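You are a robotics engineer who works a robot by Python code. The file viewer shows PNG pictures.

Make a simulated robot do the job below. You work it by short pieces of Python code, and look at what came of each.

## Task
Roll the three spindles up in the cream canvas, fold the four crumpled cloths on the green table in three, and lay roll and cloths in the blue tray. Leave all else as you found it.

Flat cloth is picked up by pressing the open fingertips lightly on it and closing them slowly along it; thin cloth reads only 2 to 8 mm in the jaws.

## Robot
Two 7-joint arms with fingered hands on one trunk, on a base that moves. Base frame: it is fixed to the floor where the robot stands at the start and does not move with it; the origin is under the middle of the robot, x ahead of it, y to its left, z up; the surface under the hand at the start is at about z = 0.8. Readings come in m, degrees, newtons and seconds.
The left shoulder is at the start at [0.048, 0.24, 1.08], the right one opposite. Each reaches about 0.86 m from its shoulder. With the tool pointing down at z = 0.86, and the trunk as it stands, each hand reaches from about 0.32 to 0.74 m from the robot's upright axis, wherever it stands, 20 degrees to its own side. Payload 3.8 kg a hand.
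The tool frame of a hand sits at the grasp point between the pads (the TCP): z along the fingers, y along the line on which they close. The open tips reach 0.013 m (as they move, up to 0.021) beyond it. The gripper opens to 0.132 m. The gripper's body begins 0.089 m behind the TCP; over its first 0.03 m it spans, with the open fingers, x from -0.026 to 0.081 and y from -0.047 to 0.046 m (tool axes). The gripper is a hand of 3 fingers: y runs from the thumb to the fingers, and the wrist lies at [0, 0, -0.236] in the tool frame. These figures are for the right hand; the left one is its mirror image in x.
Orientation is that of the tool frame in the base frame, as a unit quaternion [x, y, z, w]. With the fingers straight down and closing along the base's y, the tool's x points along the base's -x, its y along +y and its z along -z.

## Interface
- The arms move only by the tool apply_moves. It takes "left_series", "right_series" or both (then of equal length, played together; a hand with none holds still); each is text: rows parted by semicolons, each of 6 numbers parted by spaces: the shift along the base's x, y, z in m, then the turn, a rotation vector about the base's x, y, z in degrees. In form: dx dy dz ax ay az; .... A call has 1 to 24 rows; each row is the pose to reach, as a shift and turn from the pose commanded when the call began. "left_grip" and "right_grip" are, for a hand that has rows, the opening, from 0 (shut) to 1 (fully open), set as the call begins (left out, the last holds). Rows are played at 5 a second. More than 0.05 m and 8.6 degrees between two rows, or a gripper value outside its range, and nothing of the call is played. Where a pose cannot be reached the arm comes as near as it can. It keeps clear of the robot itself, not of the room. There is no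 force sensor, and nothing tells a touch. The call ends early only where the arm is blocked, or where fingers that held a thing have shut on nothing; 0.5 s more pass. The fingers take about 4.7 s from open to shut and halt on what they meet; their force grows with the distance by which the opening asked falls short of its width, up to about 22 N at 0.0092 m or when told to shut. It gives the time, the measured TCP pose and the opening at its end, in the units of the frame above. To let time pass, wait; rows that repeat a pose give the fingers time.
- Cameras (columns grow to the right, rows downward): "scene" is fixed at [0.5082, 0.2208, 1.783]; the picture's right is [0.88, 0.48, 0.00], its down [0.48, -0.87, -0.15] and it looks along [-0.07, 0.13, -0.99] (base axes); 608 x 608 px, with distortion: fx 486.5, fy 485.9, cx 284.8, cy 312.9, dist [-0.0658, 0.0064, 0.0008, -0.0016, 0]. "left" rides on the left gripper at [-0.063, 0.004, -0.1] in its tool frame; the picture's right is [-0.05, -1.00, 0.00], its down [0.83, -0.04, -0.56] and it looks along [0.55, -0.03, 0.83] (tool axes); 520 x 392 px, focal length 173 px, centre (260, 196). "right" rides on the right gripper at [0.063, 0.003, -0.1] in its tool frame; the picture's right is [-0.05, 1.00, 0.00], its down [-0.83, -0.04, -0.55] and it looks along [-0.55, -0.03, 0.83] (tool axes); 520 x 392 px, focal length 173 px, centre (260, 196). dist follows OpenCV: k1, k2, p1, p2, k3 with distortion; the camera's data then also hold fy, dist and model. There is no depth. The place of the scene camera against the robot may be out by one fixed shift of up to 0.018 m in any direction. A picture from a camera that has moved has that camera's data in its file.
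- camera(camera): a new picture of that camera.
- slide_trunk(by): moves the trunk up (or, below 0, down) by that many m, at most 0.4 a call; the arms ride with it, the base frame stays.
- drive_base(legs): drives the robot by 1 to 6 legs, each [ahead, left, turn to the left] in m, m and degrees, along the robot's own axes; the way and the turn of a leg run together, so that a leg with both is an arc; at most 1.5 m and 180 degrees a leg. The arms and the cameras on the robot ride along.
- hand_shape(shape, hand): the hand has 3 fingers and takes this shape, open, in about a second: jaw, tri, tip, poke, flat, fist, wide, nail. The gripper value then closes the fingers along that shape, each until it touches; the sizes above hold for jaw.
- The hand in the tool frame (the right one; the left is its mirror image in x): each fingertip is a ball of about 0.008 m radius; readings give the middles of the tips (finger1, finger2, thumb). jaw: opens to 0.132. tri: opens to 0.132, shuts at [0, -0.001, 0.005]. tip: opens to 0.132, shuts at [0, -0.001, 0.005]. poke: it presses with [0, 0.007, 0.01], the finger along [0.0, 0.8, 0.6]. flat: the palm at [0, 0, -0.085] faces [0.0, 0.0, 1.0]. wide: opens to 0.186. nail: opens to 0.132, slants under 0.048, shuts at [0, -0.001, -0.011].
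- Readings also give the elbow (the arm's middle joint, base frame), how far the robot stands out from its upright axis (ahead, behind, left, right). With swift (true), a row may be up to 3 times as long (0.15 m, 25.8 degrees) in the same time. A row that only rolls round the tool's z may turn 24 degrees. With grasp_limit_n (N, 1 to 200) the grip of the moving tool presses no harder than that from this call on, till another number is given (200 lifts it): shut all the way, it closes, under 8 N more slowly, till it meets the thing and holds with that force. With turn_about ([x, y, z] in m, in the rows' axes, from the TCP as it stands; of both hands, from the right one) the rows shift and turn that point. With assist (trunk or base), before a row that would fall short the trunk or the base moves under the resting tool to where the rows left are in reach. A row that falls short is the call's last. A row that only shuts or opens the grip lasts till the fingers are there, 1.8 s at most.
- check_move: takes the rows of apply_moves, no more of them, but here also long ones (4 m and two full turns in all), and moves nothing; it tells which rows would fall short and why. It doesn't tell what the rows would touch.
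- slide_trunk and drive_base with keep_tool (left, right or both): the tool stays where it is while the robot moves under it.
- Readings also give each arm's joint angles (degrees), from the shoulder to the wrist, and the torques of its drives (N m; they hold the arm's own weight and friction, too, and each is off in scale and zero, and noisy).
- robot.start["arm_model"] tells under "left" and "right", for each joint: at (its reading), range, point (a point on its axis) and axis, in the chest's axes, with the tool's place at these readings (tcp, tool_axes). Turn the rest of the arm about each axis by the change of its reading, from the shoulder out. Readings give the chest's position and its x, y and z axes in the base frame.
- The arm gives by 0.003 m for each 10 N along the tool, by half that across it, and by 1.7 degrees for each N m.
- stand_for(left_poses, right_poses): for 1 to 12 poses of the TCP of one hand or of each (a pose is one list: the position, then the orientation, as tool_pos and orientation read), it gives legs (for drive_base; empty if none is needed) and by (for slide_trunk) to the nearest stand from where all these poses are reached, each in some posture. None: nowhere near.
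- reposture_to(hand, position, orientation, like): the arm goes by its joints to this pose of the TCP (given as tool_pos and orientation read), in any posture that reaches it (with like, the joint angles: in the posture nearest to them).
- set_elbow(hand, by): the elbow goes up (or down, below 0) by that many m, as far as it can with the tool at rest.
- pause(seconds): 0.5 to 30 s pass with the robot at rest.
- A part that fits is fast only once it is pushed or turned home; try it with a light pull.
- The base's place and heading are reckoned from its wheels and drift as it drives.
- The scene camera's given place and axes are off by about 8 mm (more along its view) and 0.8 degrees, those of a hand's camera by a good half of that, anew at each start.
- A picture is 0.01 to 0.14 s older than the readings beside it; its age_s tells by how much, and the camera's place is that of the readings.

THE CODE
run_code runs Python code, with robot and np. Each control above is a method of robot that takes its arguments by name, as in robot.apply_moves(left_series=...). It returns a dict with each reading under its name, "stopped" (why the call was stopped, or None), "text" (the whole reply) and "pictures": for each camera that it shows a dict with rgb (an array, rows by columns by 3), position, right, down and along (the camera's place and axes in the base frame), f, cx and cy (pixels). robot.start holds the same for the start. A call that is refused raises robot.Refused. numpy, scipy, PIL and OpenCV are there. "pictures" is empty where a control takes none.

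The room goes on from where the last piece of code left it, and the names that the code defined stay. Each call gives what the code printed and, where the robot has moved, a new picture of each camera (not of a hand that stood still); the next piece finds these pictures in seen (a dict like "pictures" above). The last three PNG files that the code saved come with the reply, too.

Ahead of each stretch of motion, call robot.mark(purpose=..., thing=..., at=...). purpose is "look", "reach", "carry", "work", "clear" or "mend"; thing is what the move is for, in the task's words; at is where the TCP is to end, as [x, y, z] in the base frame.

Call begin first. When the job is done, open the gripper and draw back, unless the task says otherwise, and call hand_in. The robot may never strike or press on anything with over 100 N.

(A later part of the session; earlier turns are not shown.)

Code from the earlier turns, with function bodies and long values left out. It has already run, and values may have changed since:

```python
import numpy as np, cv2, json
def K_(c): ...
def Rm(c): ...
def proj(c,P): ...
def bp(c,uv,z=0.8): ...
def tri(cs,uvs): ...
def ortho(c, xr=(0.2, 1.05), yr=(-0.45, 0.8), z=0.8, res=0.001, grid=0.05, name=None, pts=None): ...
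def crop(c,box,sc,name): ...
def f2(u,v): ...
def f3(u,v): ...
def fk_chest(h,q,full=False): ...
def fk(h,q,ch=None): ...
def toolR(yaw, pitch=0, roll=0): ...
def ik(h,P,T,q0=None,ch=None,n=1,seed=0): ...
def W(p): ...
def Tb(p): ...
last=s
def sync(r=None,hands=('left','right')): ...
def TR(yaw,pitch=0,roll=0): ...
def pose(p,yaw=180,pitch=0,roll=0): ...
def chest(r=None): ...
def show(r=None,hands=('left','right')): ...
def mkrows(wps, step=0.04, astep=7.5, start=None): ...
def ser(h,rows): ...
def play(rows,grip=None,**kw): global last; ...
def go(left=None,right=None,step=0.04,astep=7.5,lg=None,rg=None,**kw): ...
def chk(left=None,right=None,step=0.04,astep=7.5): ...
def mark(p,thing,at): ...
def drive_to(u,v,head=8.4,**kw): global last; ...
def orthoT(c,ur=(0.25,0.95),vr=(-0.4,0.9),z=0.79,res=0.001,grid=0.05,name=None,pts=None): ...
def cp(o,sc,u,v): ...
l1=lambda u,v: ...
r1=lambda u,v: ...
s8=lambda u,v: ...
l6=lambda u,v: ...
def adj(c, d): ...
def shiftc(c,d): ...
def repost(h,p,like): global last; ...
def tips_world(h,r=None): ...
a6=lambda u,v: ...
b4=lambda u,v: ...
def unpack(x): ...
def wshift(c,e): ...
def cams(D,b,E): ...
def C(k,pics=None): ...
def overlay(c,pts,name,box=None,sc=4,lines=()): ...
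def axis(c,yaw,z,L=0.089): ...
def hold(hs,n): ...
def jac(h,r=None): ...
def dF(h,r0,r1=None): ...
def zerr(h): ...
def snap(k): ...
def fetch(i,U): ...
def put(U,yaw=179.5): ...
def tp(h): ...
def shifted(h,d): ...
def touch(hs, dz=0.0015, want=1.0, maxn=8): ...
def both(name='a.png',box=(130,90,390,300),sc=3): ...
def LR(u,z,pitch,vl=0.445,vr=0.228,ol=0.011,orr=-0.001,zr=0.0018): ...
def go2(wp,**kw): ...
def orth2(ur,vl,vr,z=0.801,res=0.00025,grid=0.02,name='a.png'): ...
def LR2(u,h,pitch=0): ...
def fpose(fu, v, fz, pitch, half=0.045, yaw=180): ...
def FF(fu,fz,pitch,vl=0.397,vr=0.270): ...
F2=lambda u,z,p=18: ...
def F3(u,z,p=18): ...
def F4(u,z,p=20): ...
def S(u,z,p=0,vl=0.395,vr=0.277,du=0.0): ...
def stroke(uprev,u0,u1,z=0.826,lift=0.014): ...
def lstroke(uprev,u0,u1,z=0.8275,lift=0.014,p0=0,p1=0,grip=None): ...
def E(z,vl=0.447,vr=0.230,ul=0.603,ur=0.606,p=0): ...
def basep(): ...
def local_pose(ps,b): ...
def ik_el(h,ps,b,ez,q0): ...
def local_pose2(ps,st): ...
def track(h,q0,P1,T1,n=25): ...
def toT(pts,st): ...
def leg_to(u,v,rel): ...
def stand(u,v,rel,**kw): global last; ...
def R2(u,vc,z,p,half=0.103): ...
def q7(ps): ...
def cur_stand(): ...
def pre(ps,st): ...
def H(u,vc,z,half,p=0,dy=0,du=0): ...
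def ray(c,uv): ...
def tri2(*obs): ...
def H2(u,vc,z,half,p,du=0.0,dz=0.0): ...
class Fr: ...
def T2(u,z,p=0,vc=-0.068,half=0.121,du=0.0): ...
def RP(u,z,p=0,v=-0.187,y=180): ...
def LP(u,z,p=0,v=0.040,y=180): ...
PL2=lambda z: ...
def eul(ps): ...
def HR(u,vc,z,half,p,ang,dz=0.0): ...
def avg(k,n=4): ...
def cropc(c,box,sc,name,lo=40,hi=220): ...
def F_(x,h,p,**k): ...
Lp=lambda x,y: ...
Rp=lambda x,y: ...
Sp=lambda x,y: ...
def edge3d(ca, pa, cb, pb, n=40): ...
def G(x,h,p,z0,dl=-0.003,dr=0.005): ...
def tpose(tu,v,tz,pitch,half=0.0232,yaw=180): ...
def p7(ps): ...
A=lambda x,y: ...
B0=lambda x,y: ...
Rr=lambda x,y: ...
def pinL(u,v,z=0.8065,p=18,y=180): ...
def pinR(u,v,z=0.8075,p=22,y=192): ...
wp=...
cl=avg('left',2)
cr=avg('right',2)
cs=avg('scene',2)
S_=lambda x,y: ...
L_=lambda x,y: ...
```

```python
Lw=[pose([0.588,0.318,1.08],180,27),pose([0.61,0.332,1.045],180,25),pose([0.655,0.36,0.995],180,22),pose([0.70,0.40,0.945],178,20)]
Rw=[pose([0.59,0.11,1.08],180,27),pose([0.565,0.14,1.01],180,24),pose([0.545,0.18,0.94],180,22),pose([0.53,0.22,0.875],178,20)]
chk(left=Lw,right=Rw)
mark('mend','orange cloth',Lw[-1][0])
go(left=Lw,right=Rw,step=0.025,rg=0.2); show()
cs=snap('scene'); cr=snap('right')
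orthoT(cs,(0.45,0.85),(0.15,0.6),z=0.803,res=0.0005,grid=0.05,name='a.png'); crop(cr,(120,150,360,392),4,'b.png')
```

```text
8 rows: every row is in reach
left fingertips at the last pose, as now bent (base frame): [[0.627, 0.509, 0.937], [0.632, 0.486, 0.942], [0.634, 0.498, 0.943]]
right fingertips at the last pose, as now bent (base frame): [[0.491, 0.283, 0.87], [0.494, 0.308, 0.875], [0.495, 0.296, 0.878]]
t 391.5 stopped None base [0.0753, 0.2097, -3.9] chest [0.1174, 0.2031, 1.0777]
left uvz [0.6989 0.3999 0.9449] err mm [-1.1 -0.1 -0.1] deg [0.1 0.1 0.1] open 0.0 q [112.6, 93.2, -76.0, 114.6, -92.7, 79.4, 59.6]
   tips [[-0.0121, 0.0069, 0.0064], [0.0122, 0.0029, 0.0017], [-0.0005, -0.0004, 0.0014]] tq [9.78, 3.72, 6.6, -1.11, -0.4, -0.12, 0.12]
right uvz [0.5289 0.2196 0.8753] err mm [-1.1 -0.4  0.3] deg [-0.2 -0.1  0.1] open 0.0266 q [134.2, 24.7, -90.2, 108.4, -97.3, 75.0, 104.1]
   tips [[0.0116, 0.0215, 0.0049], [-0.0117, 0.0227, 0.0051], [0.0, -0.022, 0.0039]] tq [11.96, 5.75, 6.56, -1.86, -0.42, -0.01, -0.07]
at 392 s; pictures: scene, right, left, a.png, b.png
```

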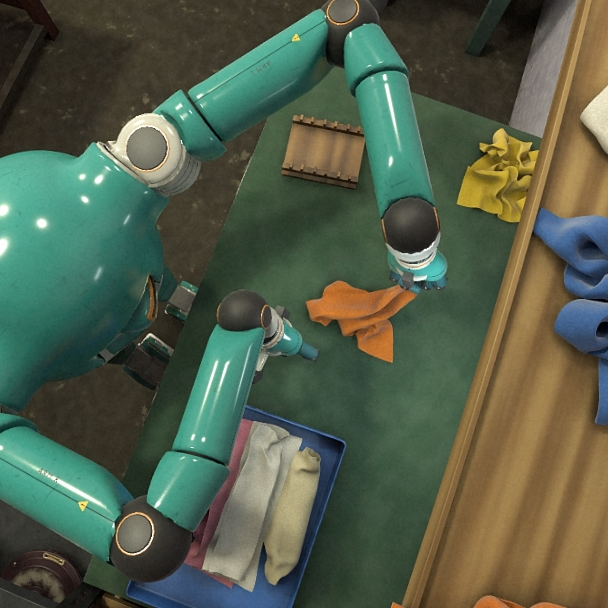

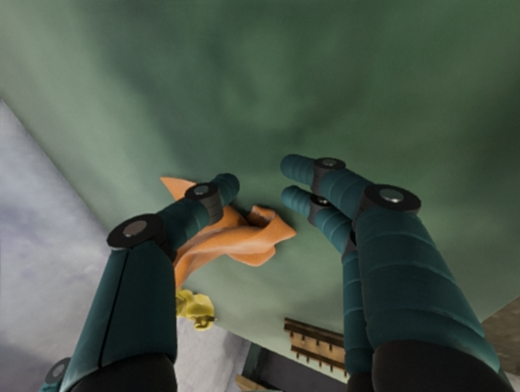

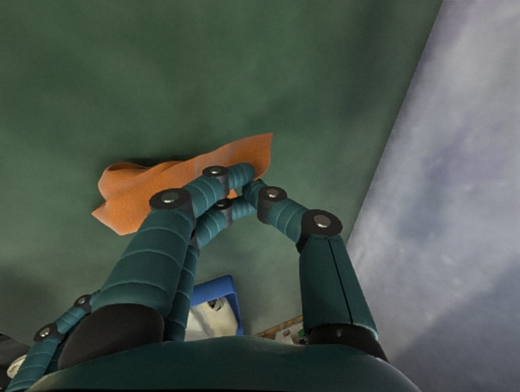

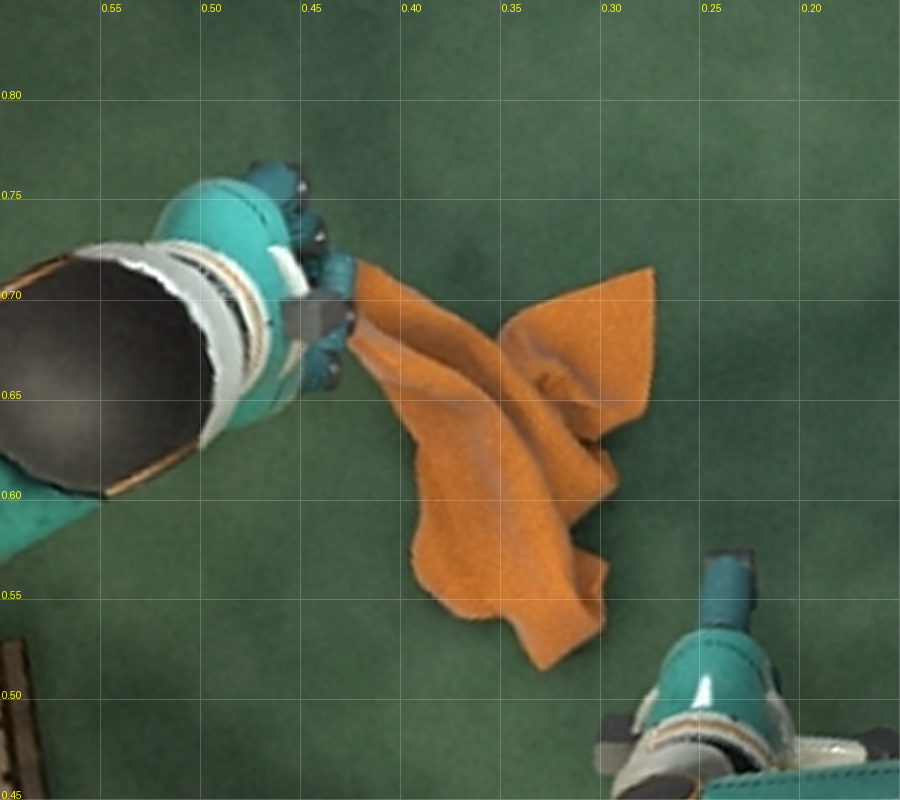

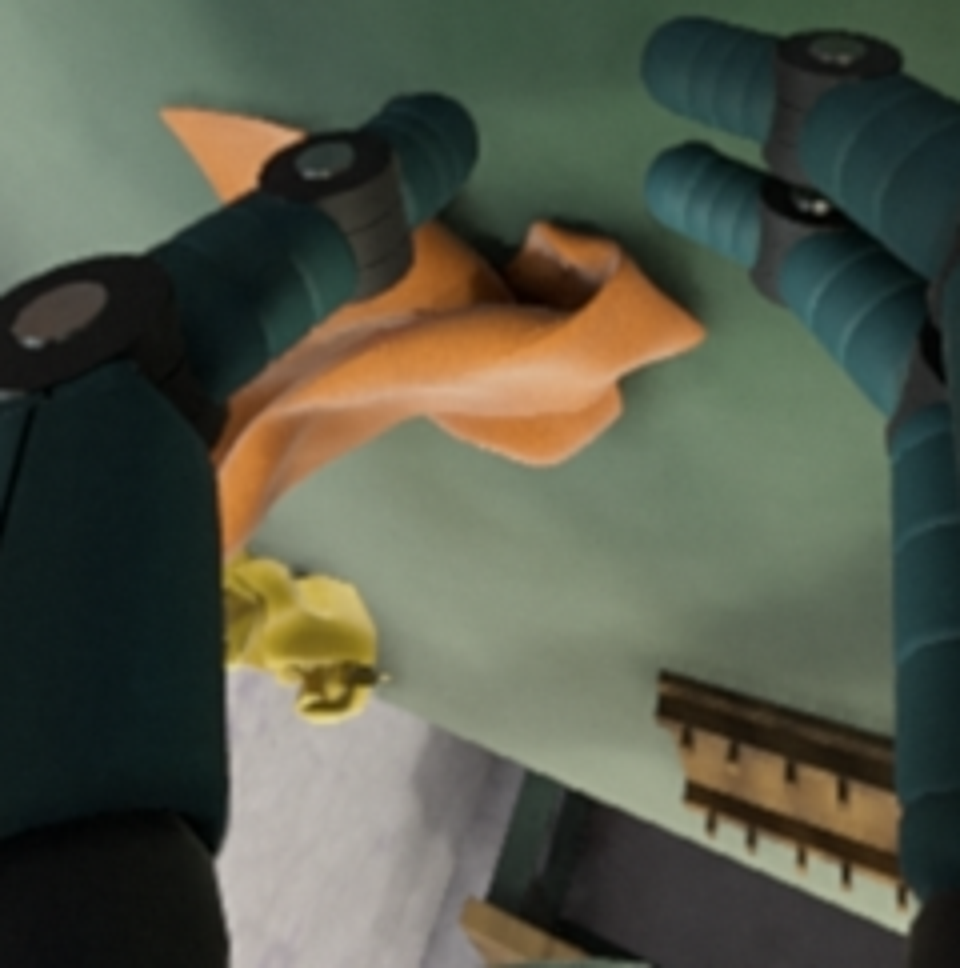

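```python
print(last["right joints allow a turn about the tool's z of"])
Rw=[fpose(0.505,0.30,0.845,18,0.022,165),fpose(0.508,0.318,0.832,18,0.022,160)]
chk(right=Rw)
mark('reach','orange cloth',Rw[-1][0])
go(right=Rw,step=0.03); show(hands=('right',))
cr=avg('right',3)
orthoT(cr,(0.48,0.62),(0.27,0.43),z=0.803,res=0.0002,grid=0.01,name='a.png',pts=Tb(tips_world('right')))
cropc(cr,(190,120,340,290),6,'b.png',10,200)
```

```text
[70.0, -270.0]
3 rows: every row is in reach
right fingertips at the last pose, as now bent (base frame): [[0.454, 0.377, 0.832], [0.458, 0.401, 0.834], [0.496, 0.38, 0.846]]
t 392.9 stopped None base [0.0753, 0.2098, -3.9] chest [0.1175, 0.2033, 1.0777]
right uvz [0.5256 0.3105 0.8432] err mm [-0.5 -0.   0.1] deg [-0.3  0.3  0.1] open 0.0266 q [132.3, 7.6, -89.0, 89.8, -96.1, 76.1, 119.9]
   tips [[0.0116, 0.0215, 0.0049], [-0.0117, 0.0227, 0.0051], [0.0, -0.022, 0.0039]] tq [12.56, 6.74, 6.81, -1.96, -0.44, 0.07, -0.08]
at 393 s; pictures: scene, right, a.png, b.png
```

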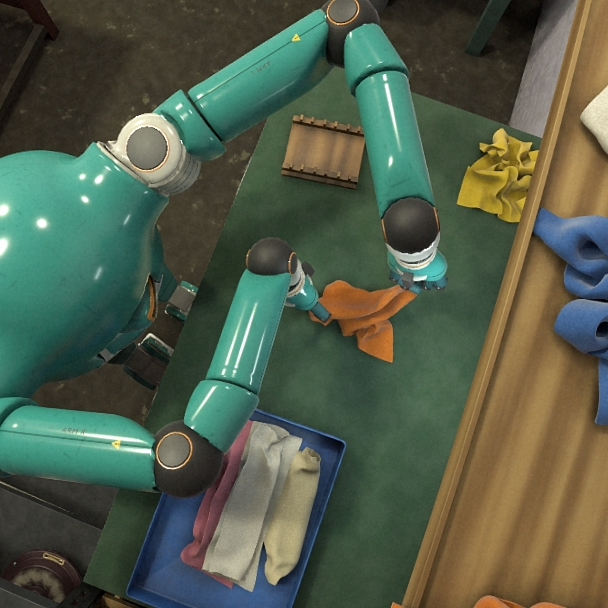

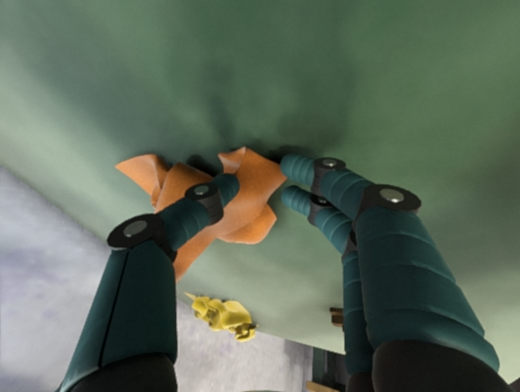

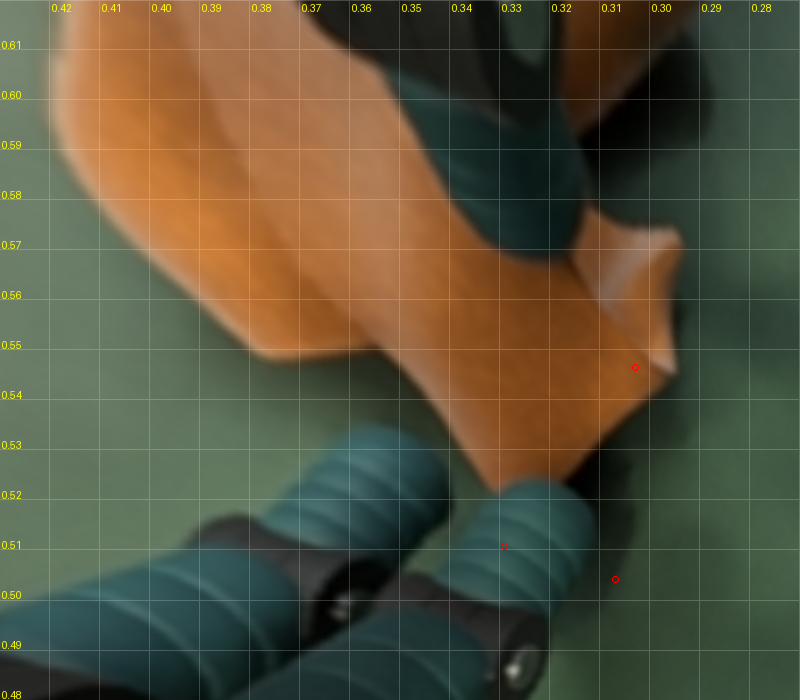

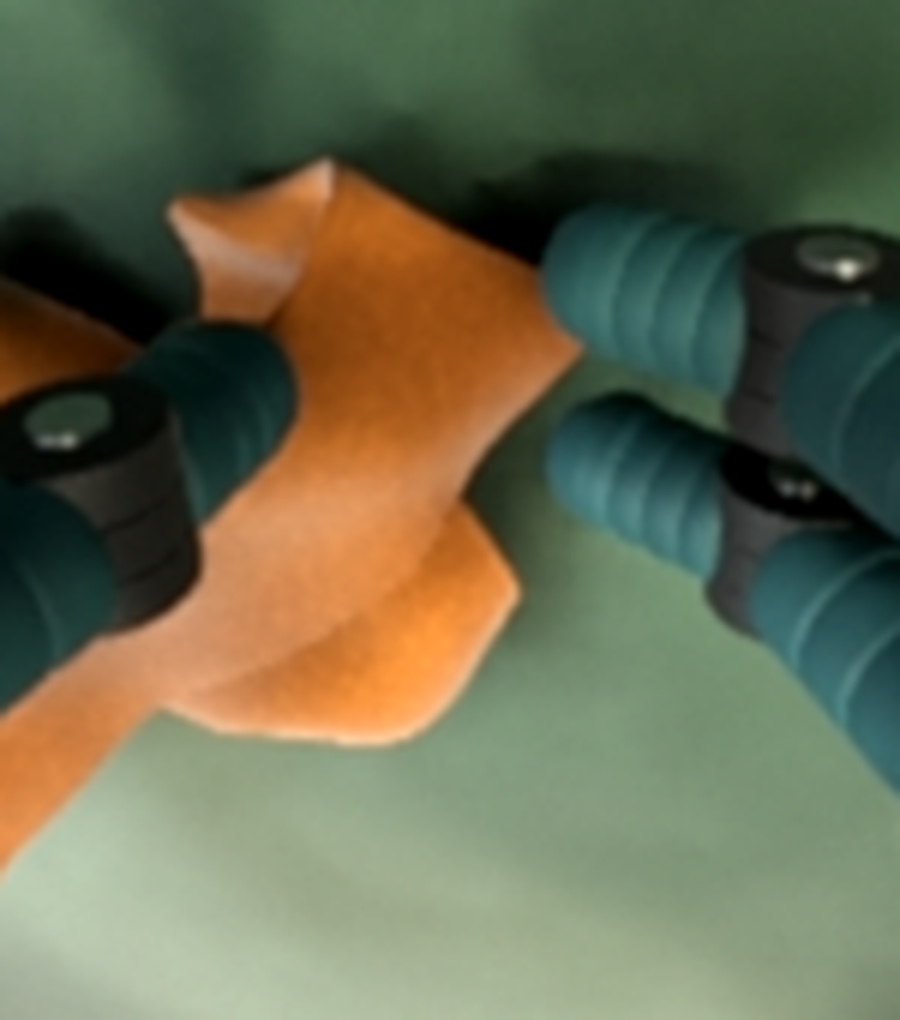

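```python
def pinRi(u,v,z,p,y):  # inner finger at (u,v)
    a=np.radians(y-180); return fpose(u+0.012*np.sin(a),v-0.012*np.cos(a),z,p,0.022,y)
mark('work','orange cloth',pinRi(0.505,0.225,0.808,22,165)[0])
go(right=[pinRi(0.529,0.325,0.822,20,160),pinRi(0.530,0.325,0.8078,22,160)],step=0.012); print(zerr('right'))
Rw=[pinRi(0.512,0.305,0.8078,23,160),pinRi(0.497,0.265,0.8078,24,163),pinRi(0.495,0.222,0.8078,24,167)]
Lw=[pose([0.685,0.41,0.925],178,18),pose([0.635,0.425,0.885],176,12),pose([0.565,0.44,0.858],174,6)]
go(left=Lw,right=Rw,step=0.018); print(zerr('right'))
cr=snap('right'); cs=snap('scene')
orthoT(cr,(0.46,0.64),(0.17,0.35),z=0.802,res=0.00025,grid=0.01,name='a.png',pts=Tb(tips_world('right')))
orthoT(cs,(0.45,0.85),(0.15,0.6),z=0.803,res=0.0005,grid=0.05,name='b.png')
```

```text
1.4197495934911153
2.1134085079725917
at 397 s; pictures: scene, right, left, a.png, b.png
```

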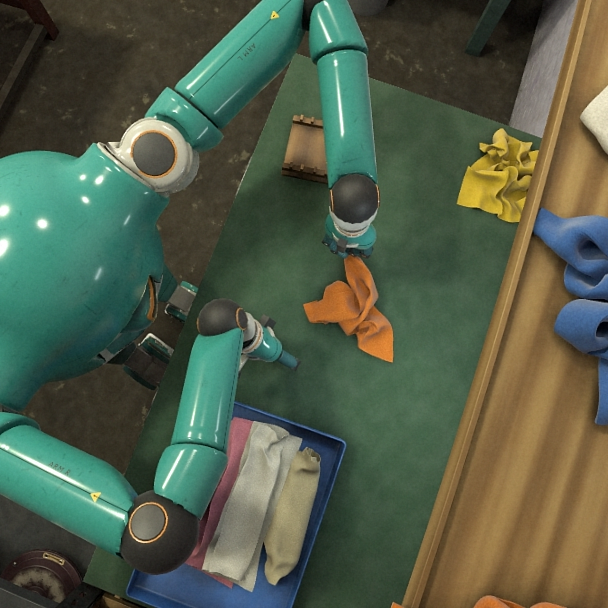

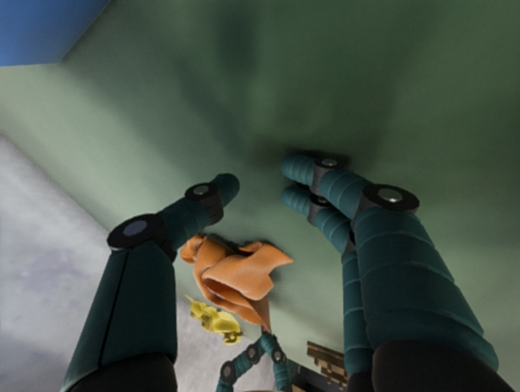

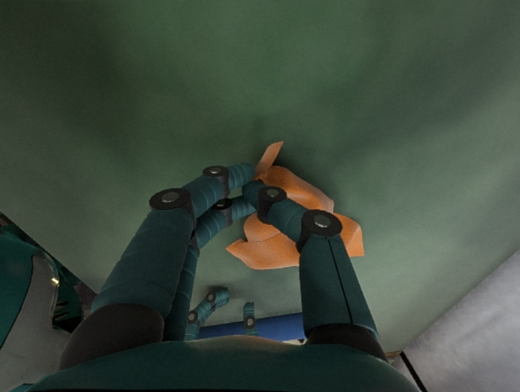

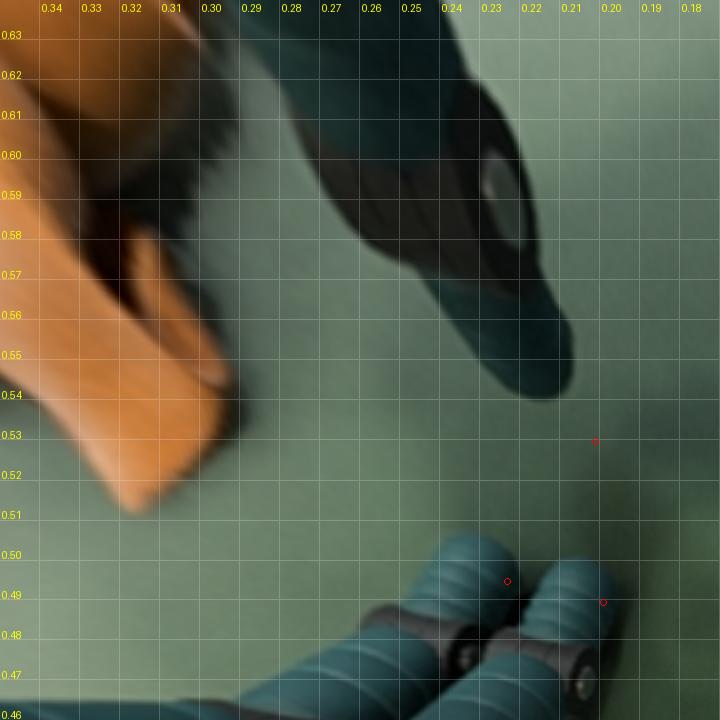

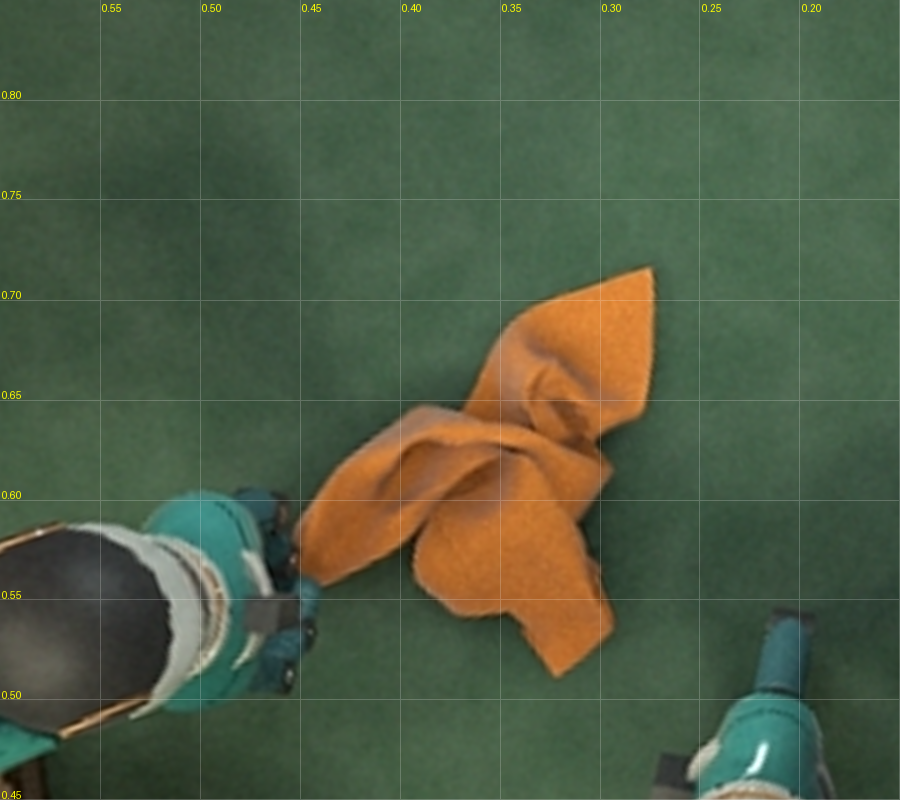

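```python
mark('mend','orange cloth',pinRi(0.533,0.321,0.8075,20,165)[0])
Rw=[pinRi(0.50,0.235,0.825,23,167),pinRi(0.525,0.305,0.84,21,165),pinRi(0.533,0.321,0.832,20,165),pinRi(0.533,0.321,0.8075,20,165)]
go(right=Rw,step=0.018); print(zerr('right')); print(np.round(Tb(tips_world('right')),4))
cr=avg('right',2)
orthoT(cr,(0.48,0.62),(0.26,0.40),z=0.802,res=0.0002,grid=0.01,name='a.png',pts=Tb(tips_world('right')))
cropc(cr,(190,110,340,270),6,'b.png',5,170)
```

```text
2.2334829259845757
[[0.5281 0.2967 0.8088]
 [0.5334 0.3216 0.8111]
 [0.5687 0.2983 0.8253]]
at 399 s; pictures: scene, right, a.png, b.png
```

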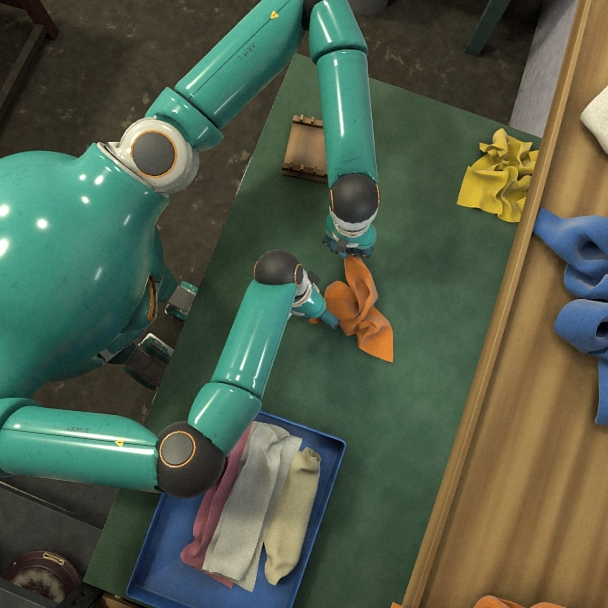

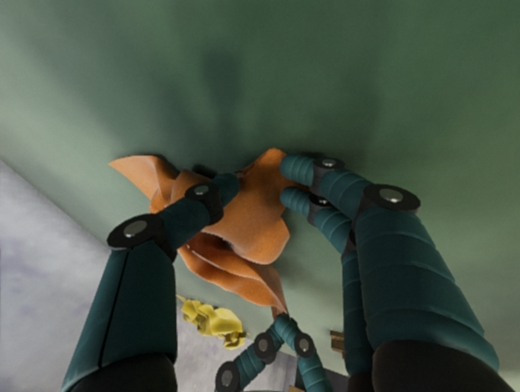

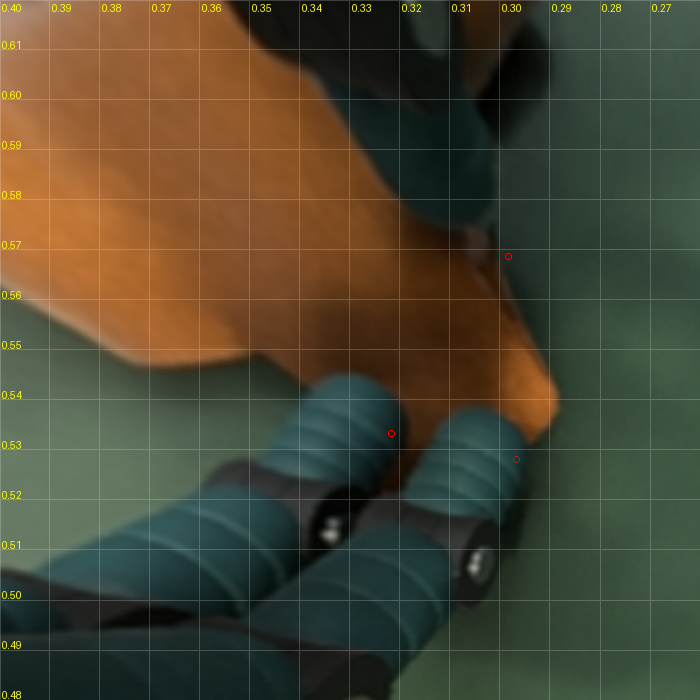

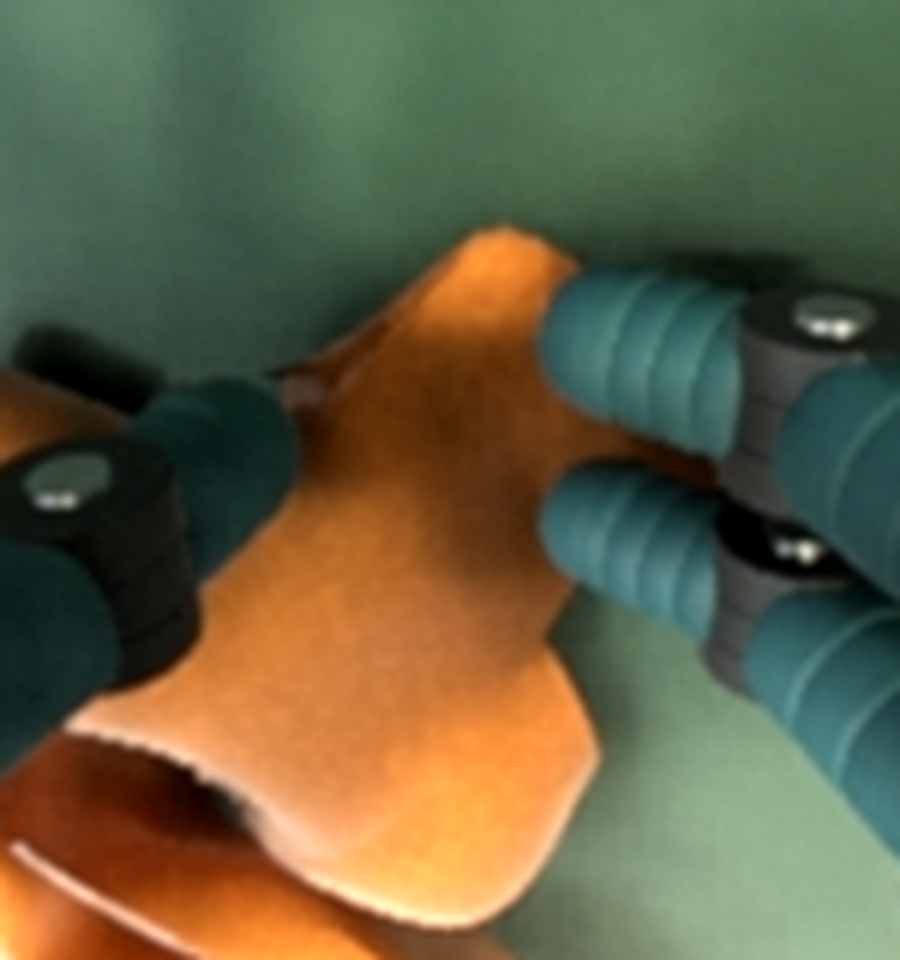

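```python
go(right=[pinRi(0.505,0.292,0.8075,21,165)],step=0.012); print(zerr('right'))
cr=avg('right',2)
orthoT(cr,(0.46,0.62),(0.23,0.39),z=0.802,res=0.00022,grid=0.01,name='a.png',pts=Tb(tips_world('right')))
```

```text
1.7166469963526554
at 400 s; pictures: scene, right, a.png
```

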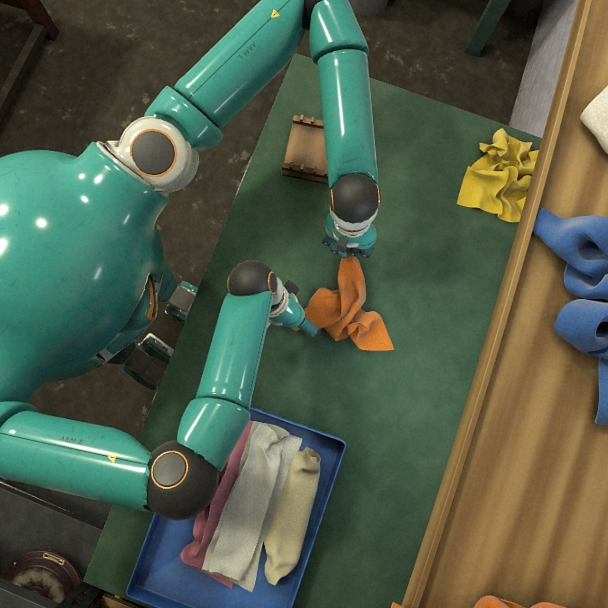

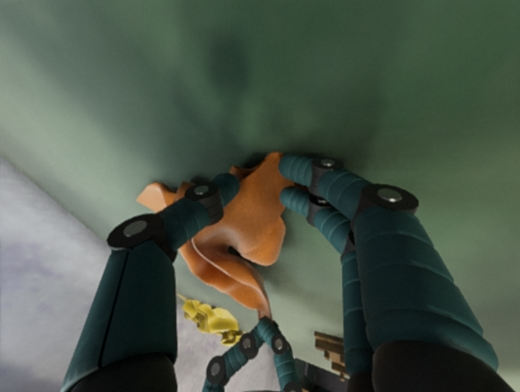

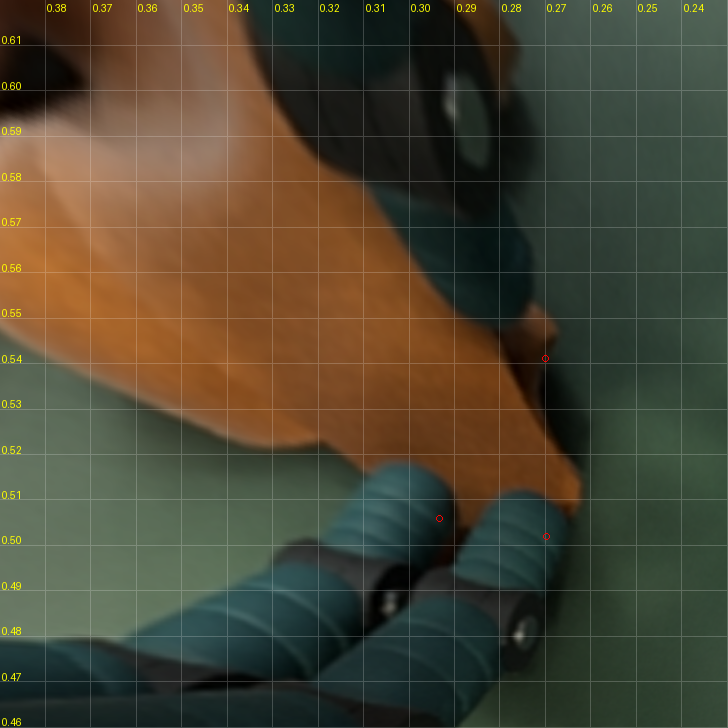

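```python
mark('work','orange cloth',pinRi(0.485,0.235,0.8075,24,170)[0])
go(left=[pose([0.545,0.468,0.855],176,4)],right=[pinRi(0.483,0.235,0.8078,24,172)],step=0.014); print(zerr('right'))
cr=avg('right',2); cs=snap('scene')
orthoT(cr,(0.45,0.63),(0.17,0.35),z=0.802,res=0.00025,grid=0.01,name='a.png',pts=Tb(tips_world('right')))
orthoT(cs,(0.42,0.8),(0.15,0.55),z=0.803,res=0.0005,grid=0.05,name='b.png')
```

```text
2.4711498912347585
at 402 s; pictures: scene, right, left, a.png, b.png
```

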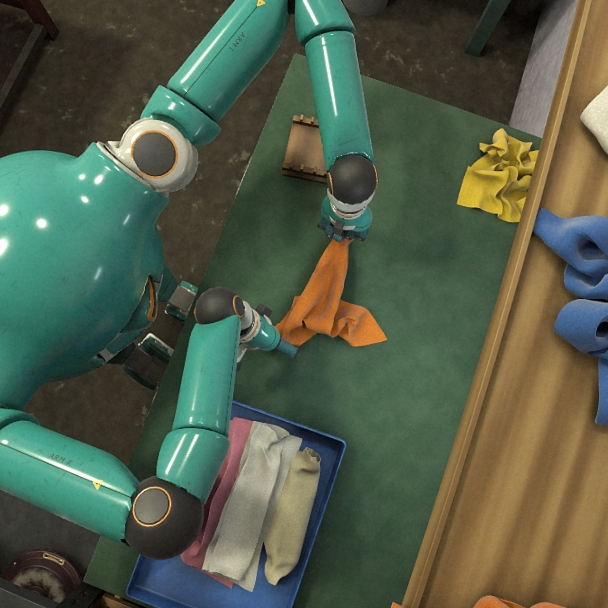

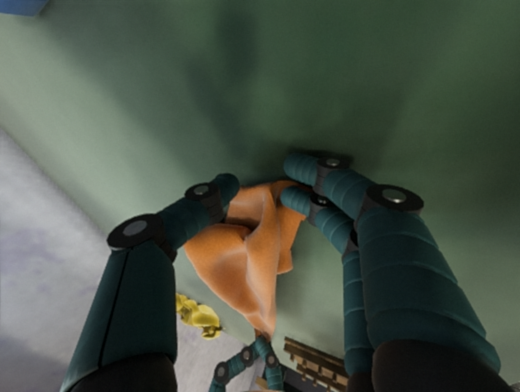

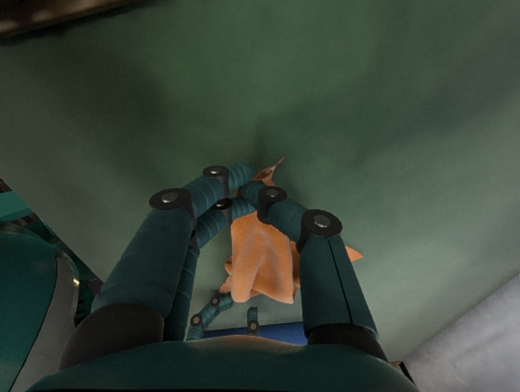

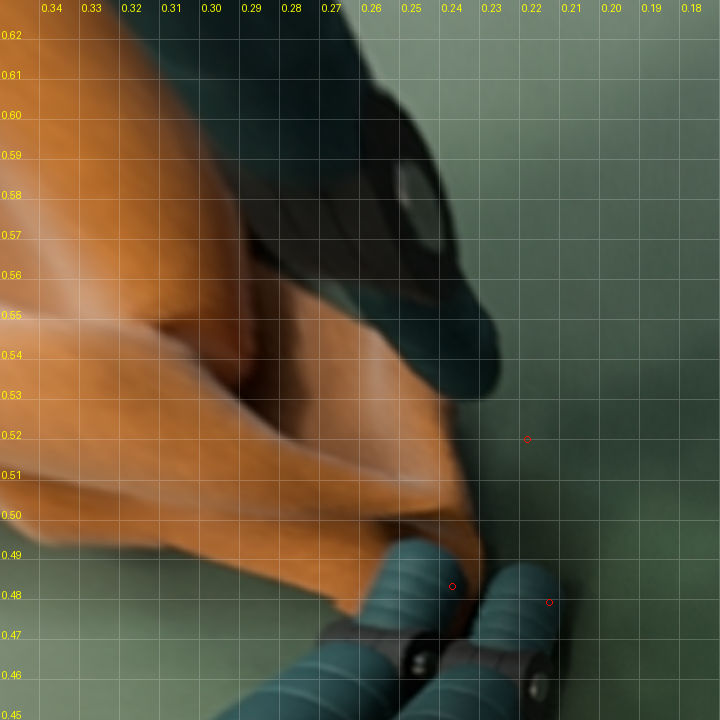

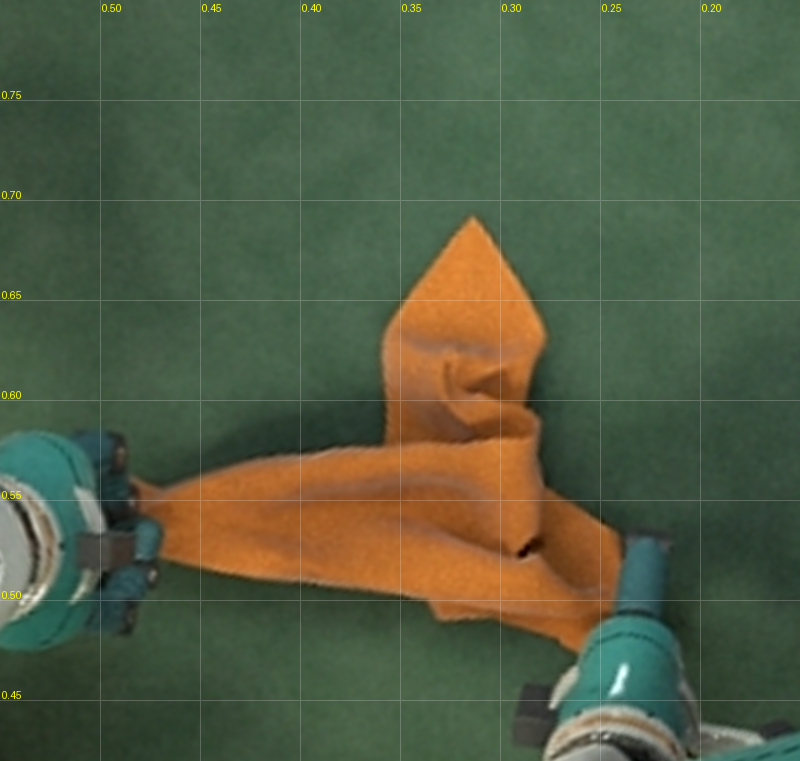

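```python
cr=avg('right',4); cl=avg('left',4)
cropc(cr,(205,160,335,300),7,'a.png',5,190); cropc(cl,(205,205,305,320),8,'b.png',5,190); cropc(cs,(265,275,365,365),9,'c.png',10,230)
print(np.round(Tb(tips_world('right')),4))
```

```text
[[0.4793 0.2127 0.8076]
 [0.4834 0.2368 0.8115]
 [0.5201 0.2182 0.8289]]
at 402 s; pictures: a.png, b.png, c.png
```

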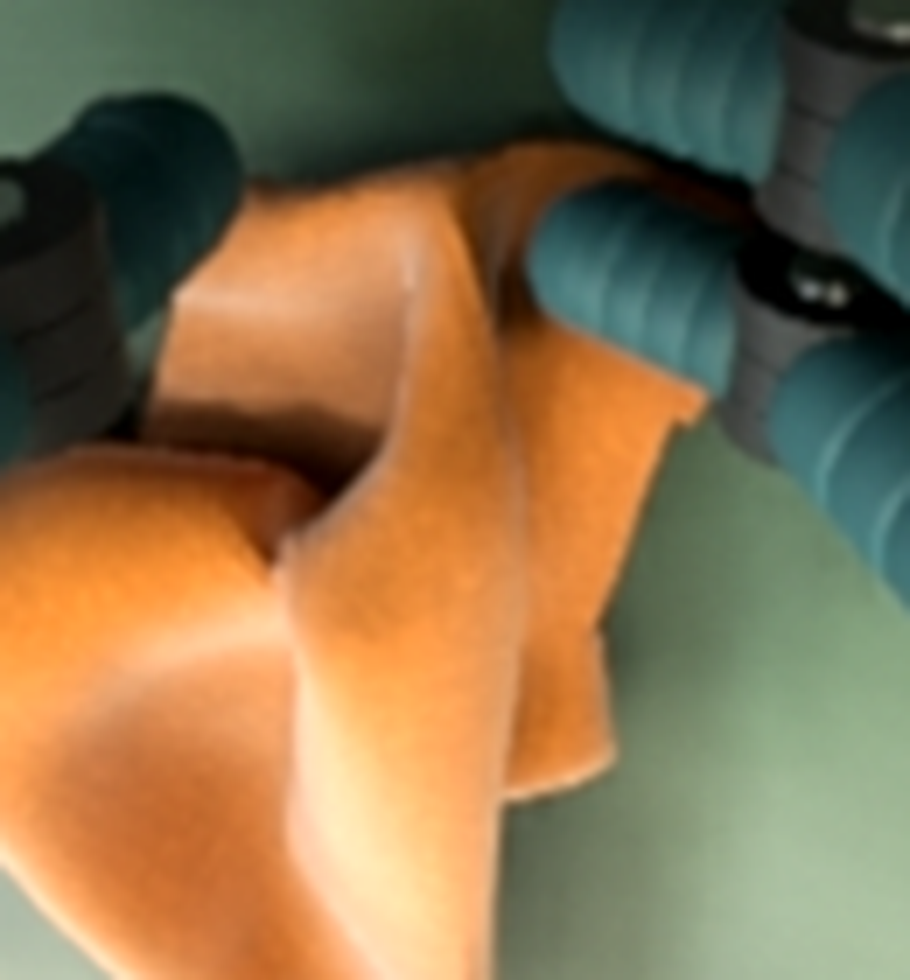

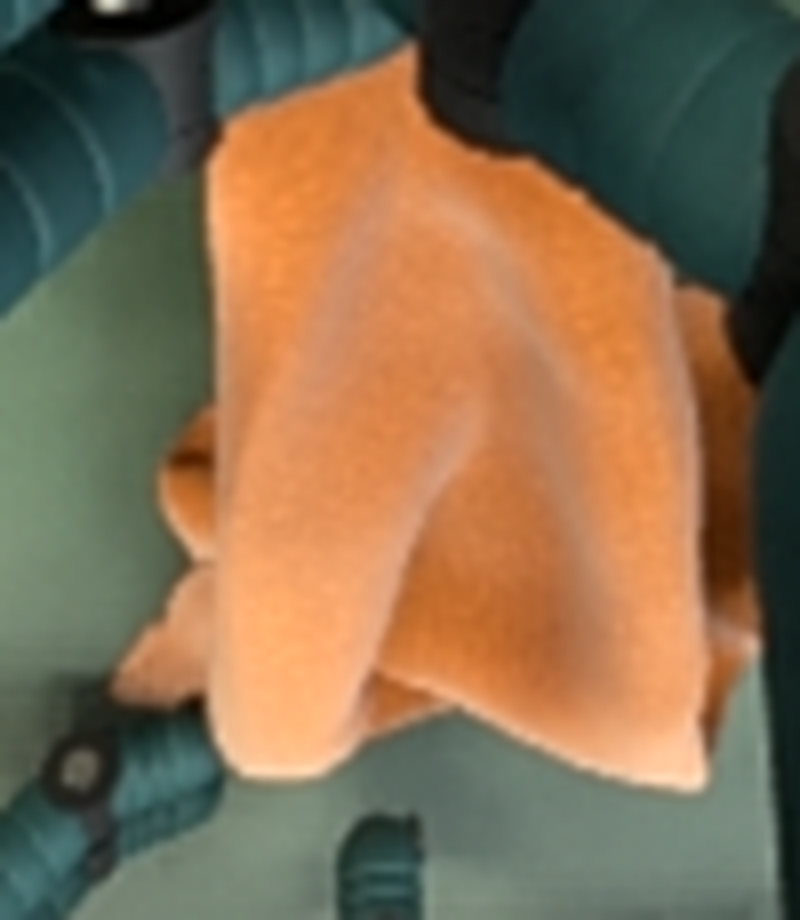

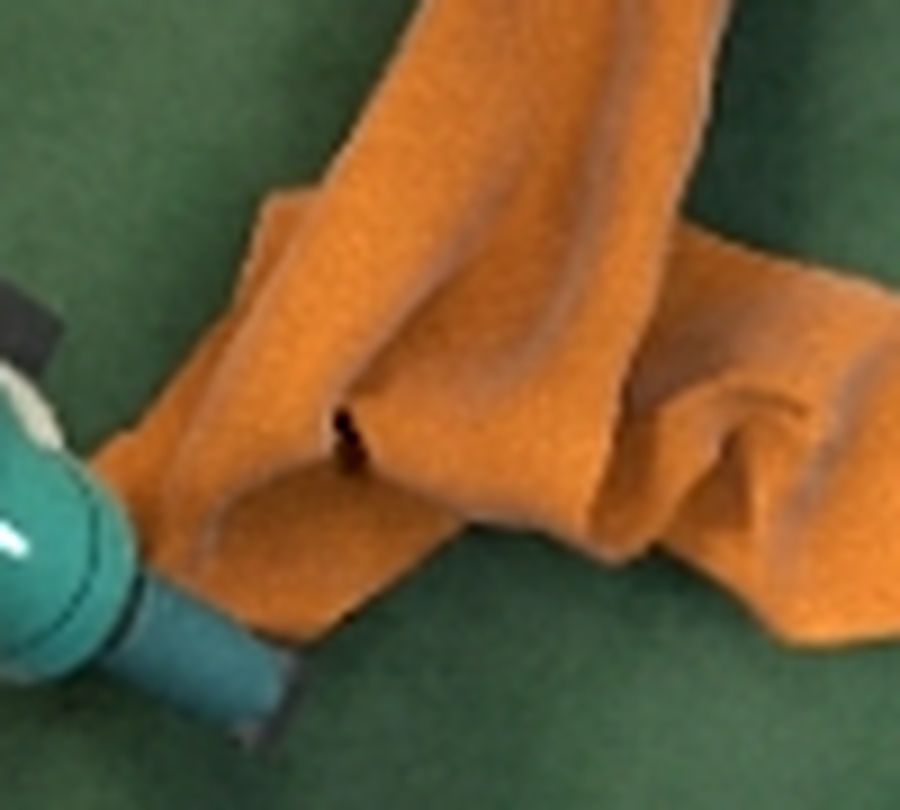

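```python
mark('reach','orange cloth',W([0.505,0.256,0.814]))
play({'left':[pose([0.545,0.464,0.853],177,4),pose([0.544,0.461,0.851],178,4),pose([0.543,0.46,0.85],179,4),pose([0.543,0.46,0.85],180,4),pose([0.543,0.46,0.85],180,4)],
      'right':[pinRi(0.483,0.235,0.815,24,172),pinRi(0.483,0.235,0.826,19,173),pose([0.502,0.235,0.842],177,12),pose([0.504,0.248,0.844],181,5),pose([0.505,0.256,0.84],183,0)]},{'right':0.22})
cr=avg('right',2)
orthoT(cr,(0.45,0.59),(0.20,0.34),z=0.803,res=0.0002,grid=0.01,name='a.png',pts=Tb(tips_world('right')))
cropc(cr,(190,120,340,290),6,'b.png',5,190)
```

```text
at 403 s; pictures: scene, right, left, a.png, b.png
```

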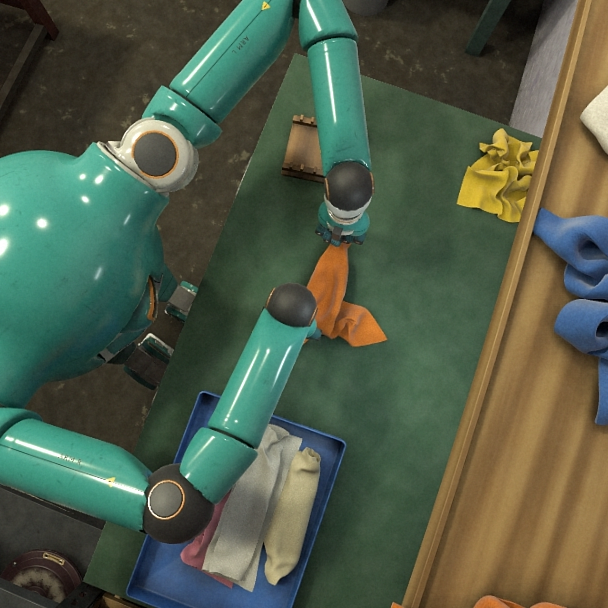

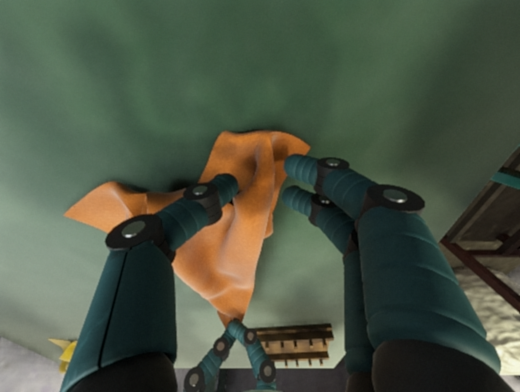

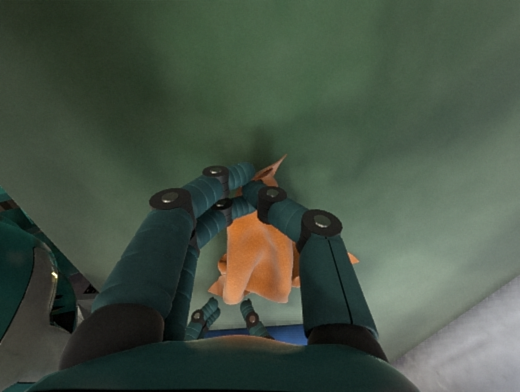

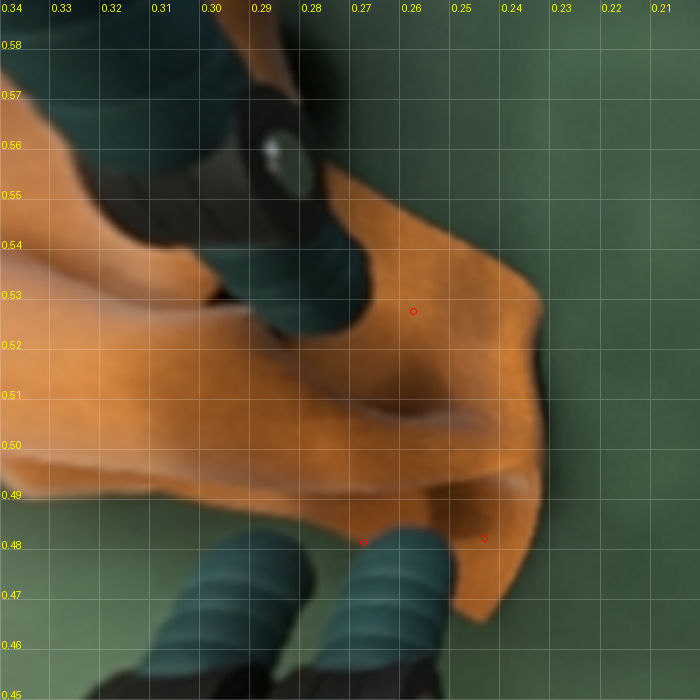

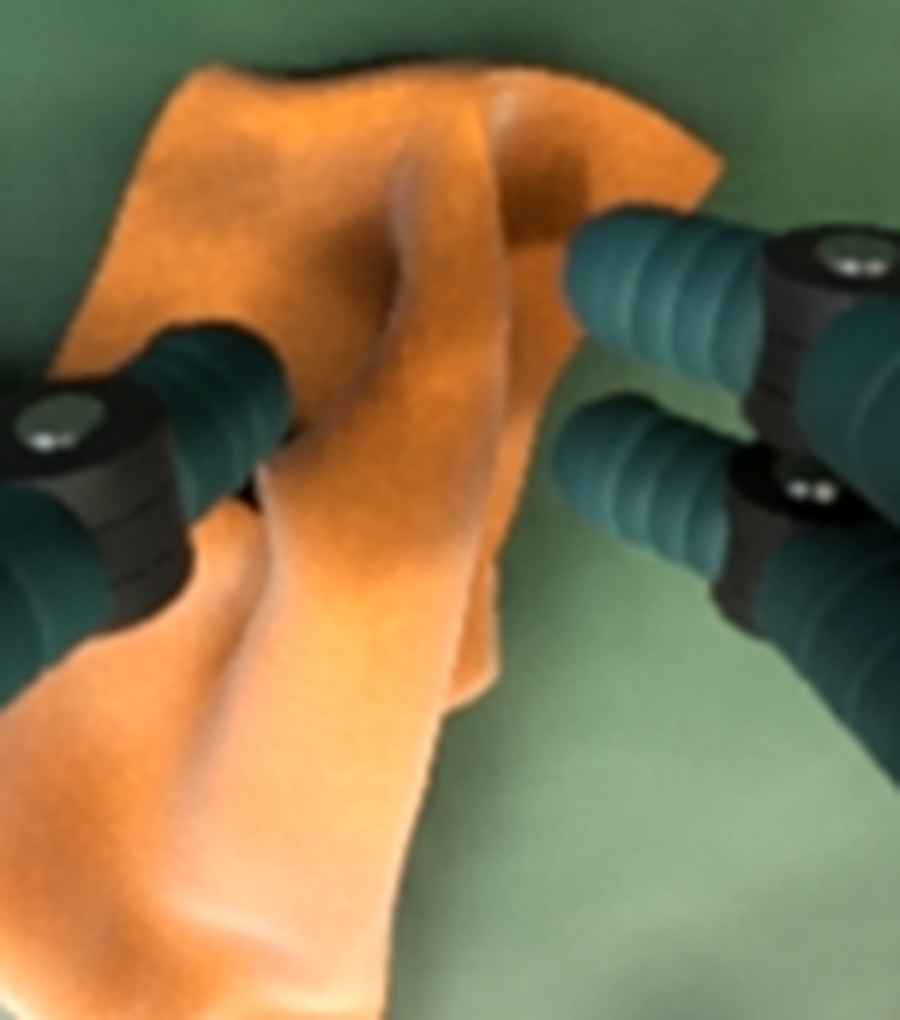

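```python
PR=pose([0.504,0.254,0.8138],183,0)
go(right=[PR],step=0.012); print(zerr('right'))
mark('work','orange cloth',PR[0])
play({'right':[PR]*7},{'right':0.0}); show(hands=('right',))
cr=avg('right',2); cropc(cr,(190,120,340,290),6,'b.png',5,190)
```

```text
2.4000000000000687
t 407.5 stopped None base [0.0753, 0.2098, -3.9] chest [0.1172, 0.2032, 1.0774]
right uvz [0.5028 0.255  0.8167] err mm [-1.2  1.   2.9] deg [ 0.3 -0.   0.2] open 0.0 q [127.0, 16.3, -90.4, 91.2, -81.0, 73.6, 84.2]
   tips [[0.0116, 0.0083, 0.005], [-0.0124, 0.0067, 0.006], [0.0005, -0.0037, 0.0043]] tq [11.71, 4.33, 5.13, -2.28, -0.45, 0.11, -0.06]
at 408 s; pictures: scene, right, b.png
```

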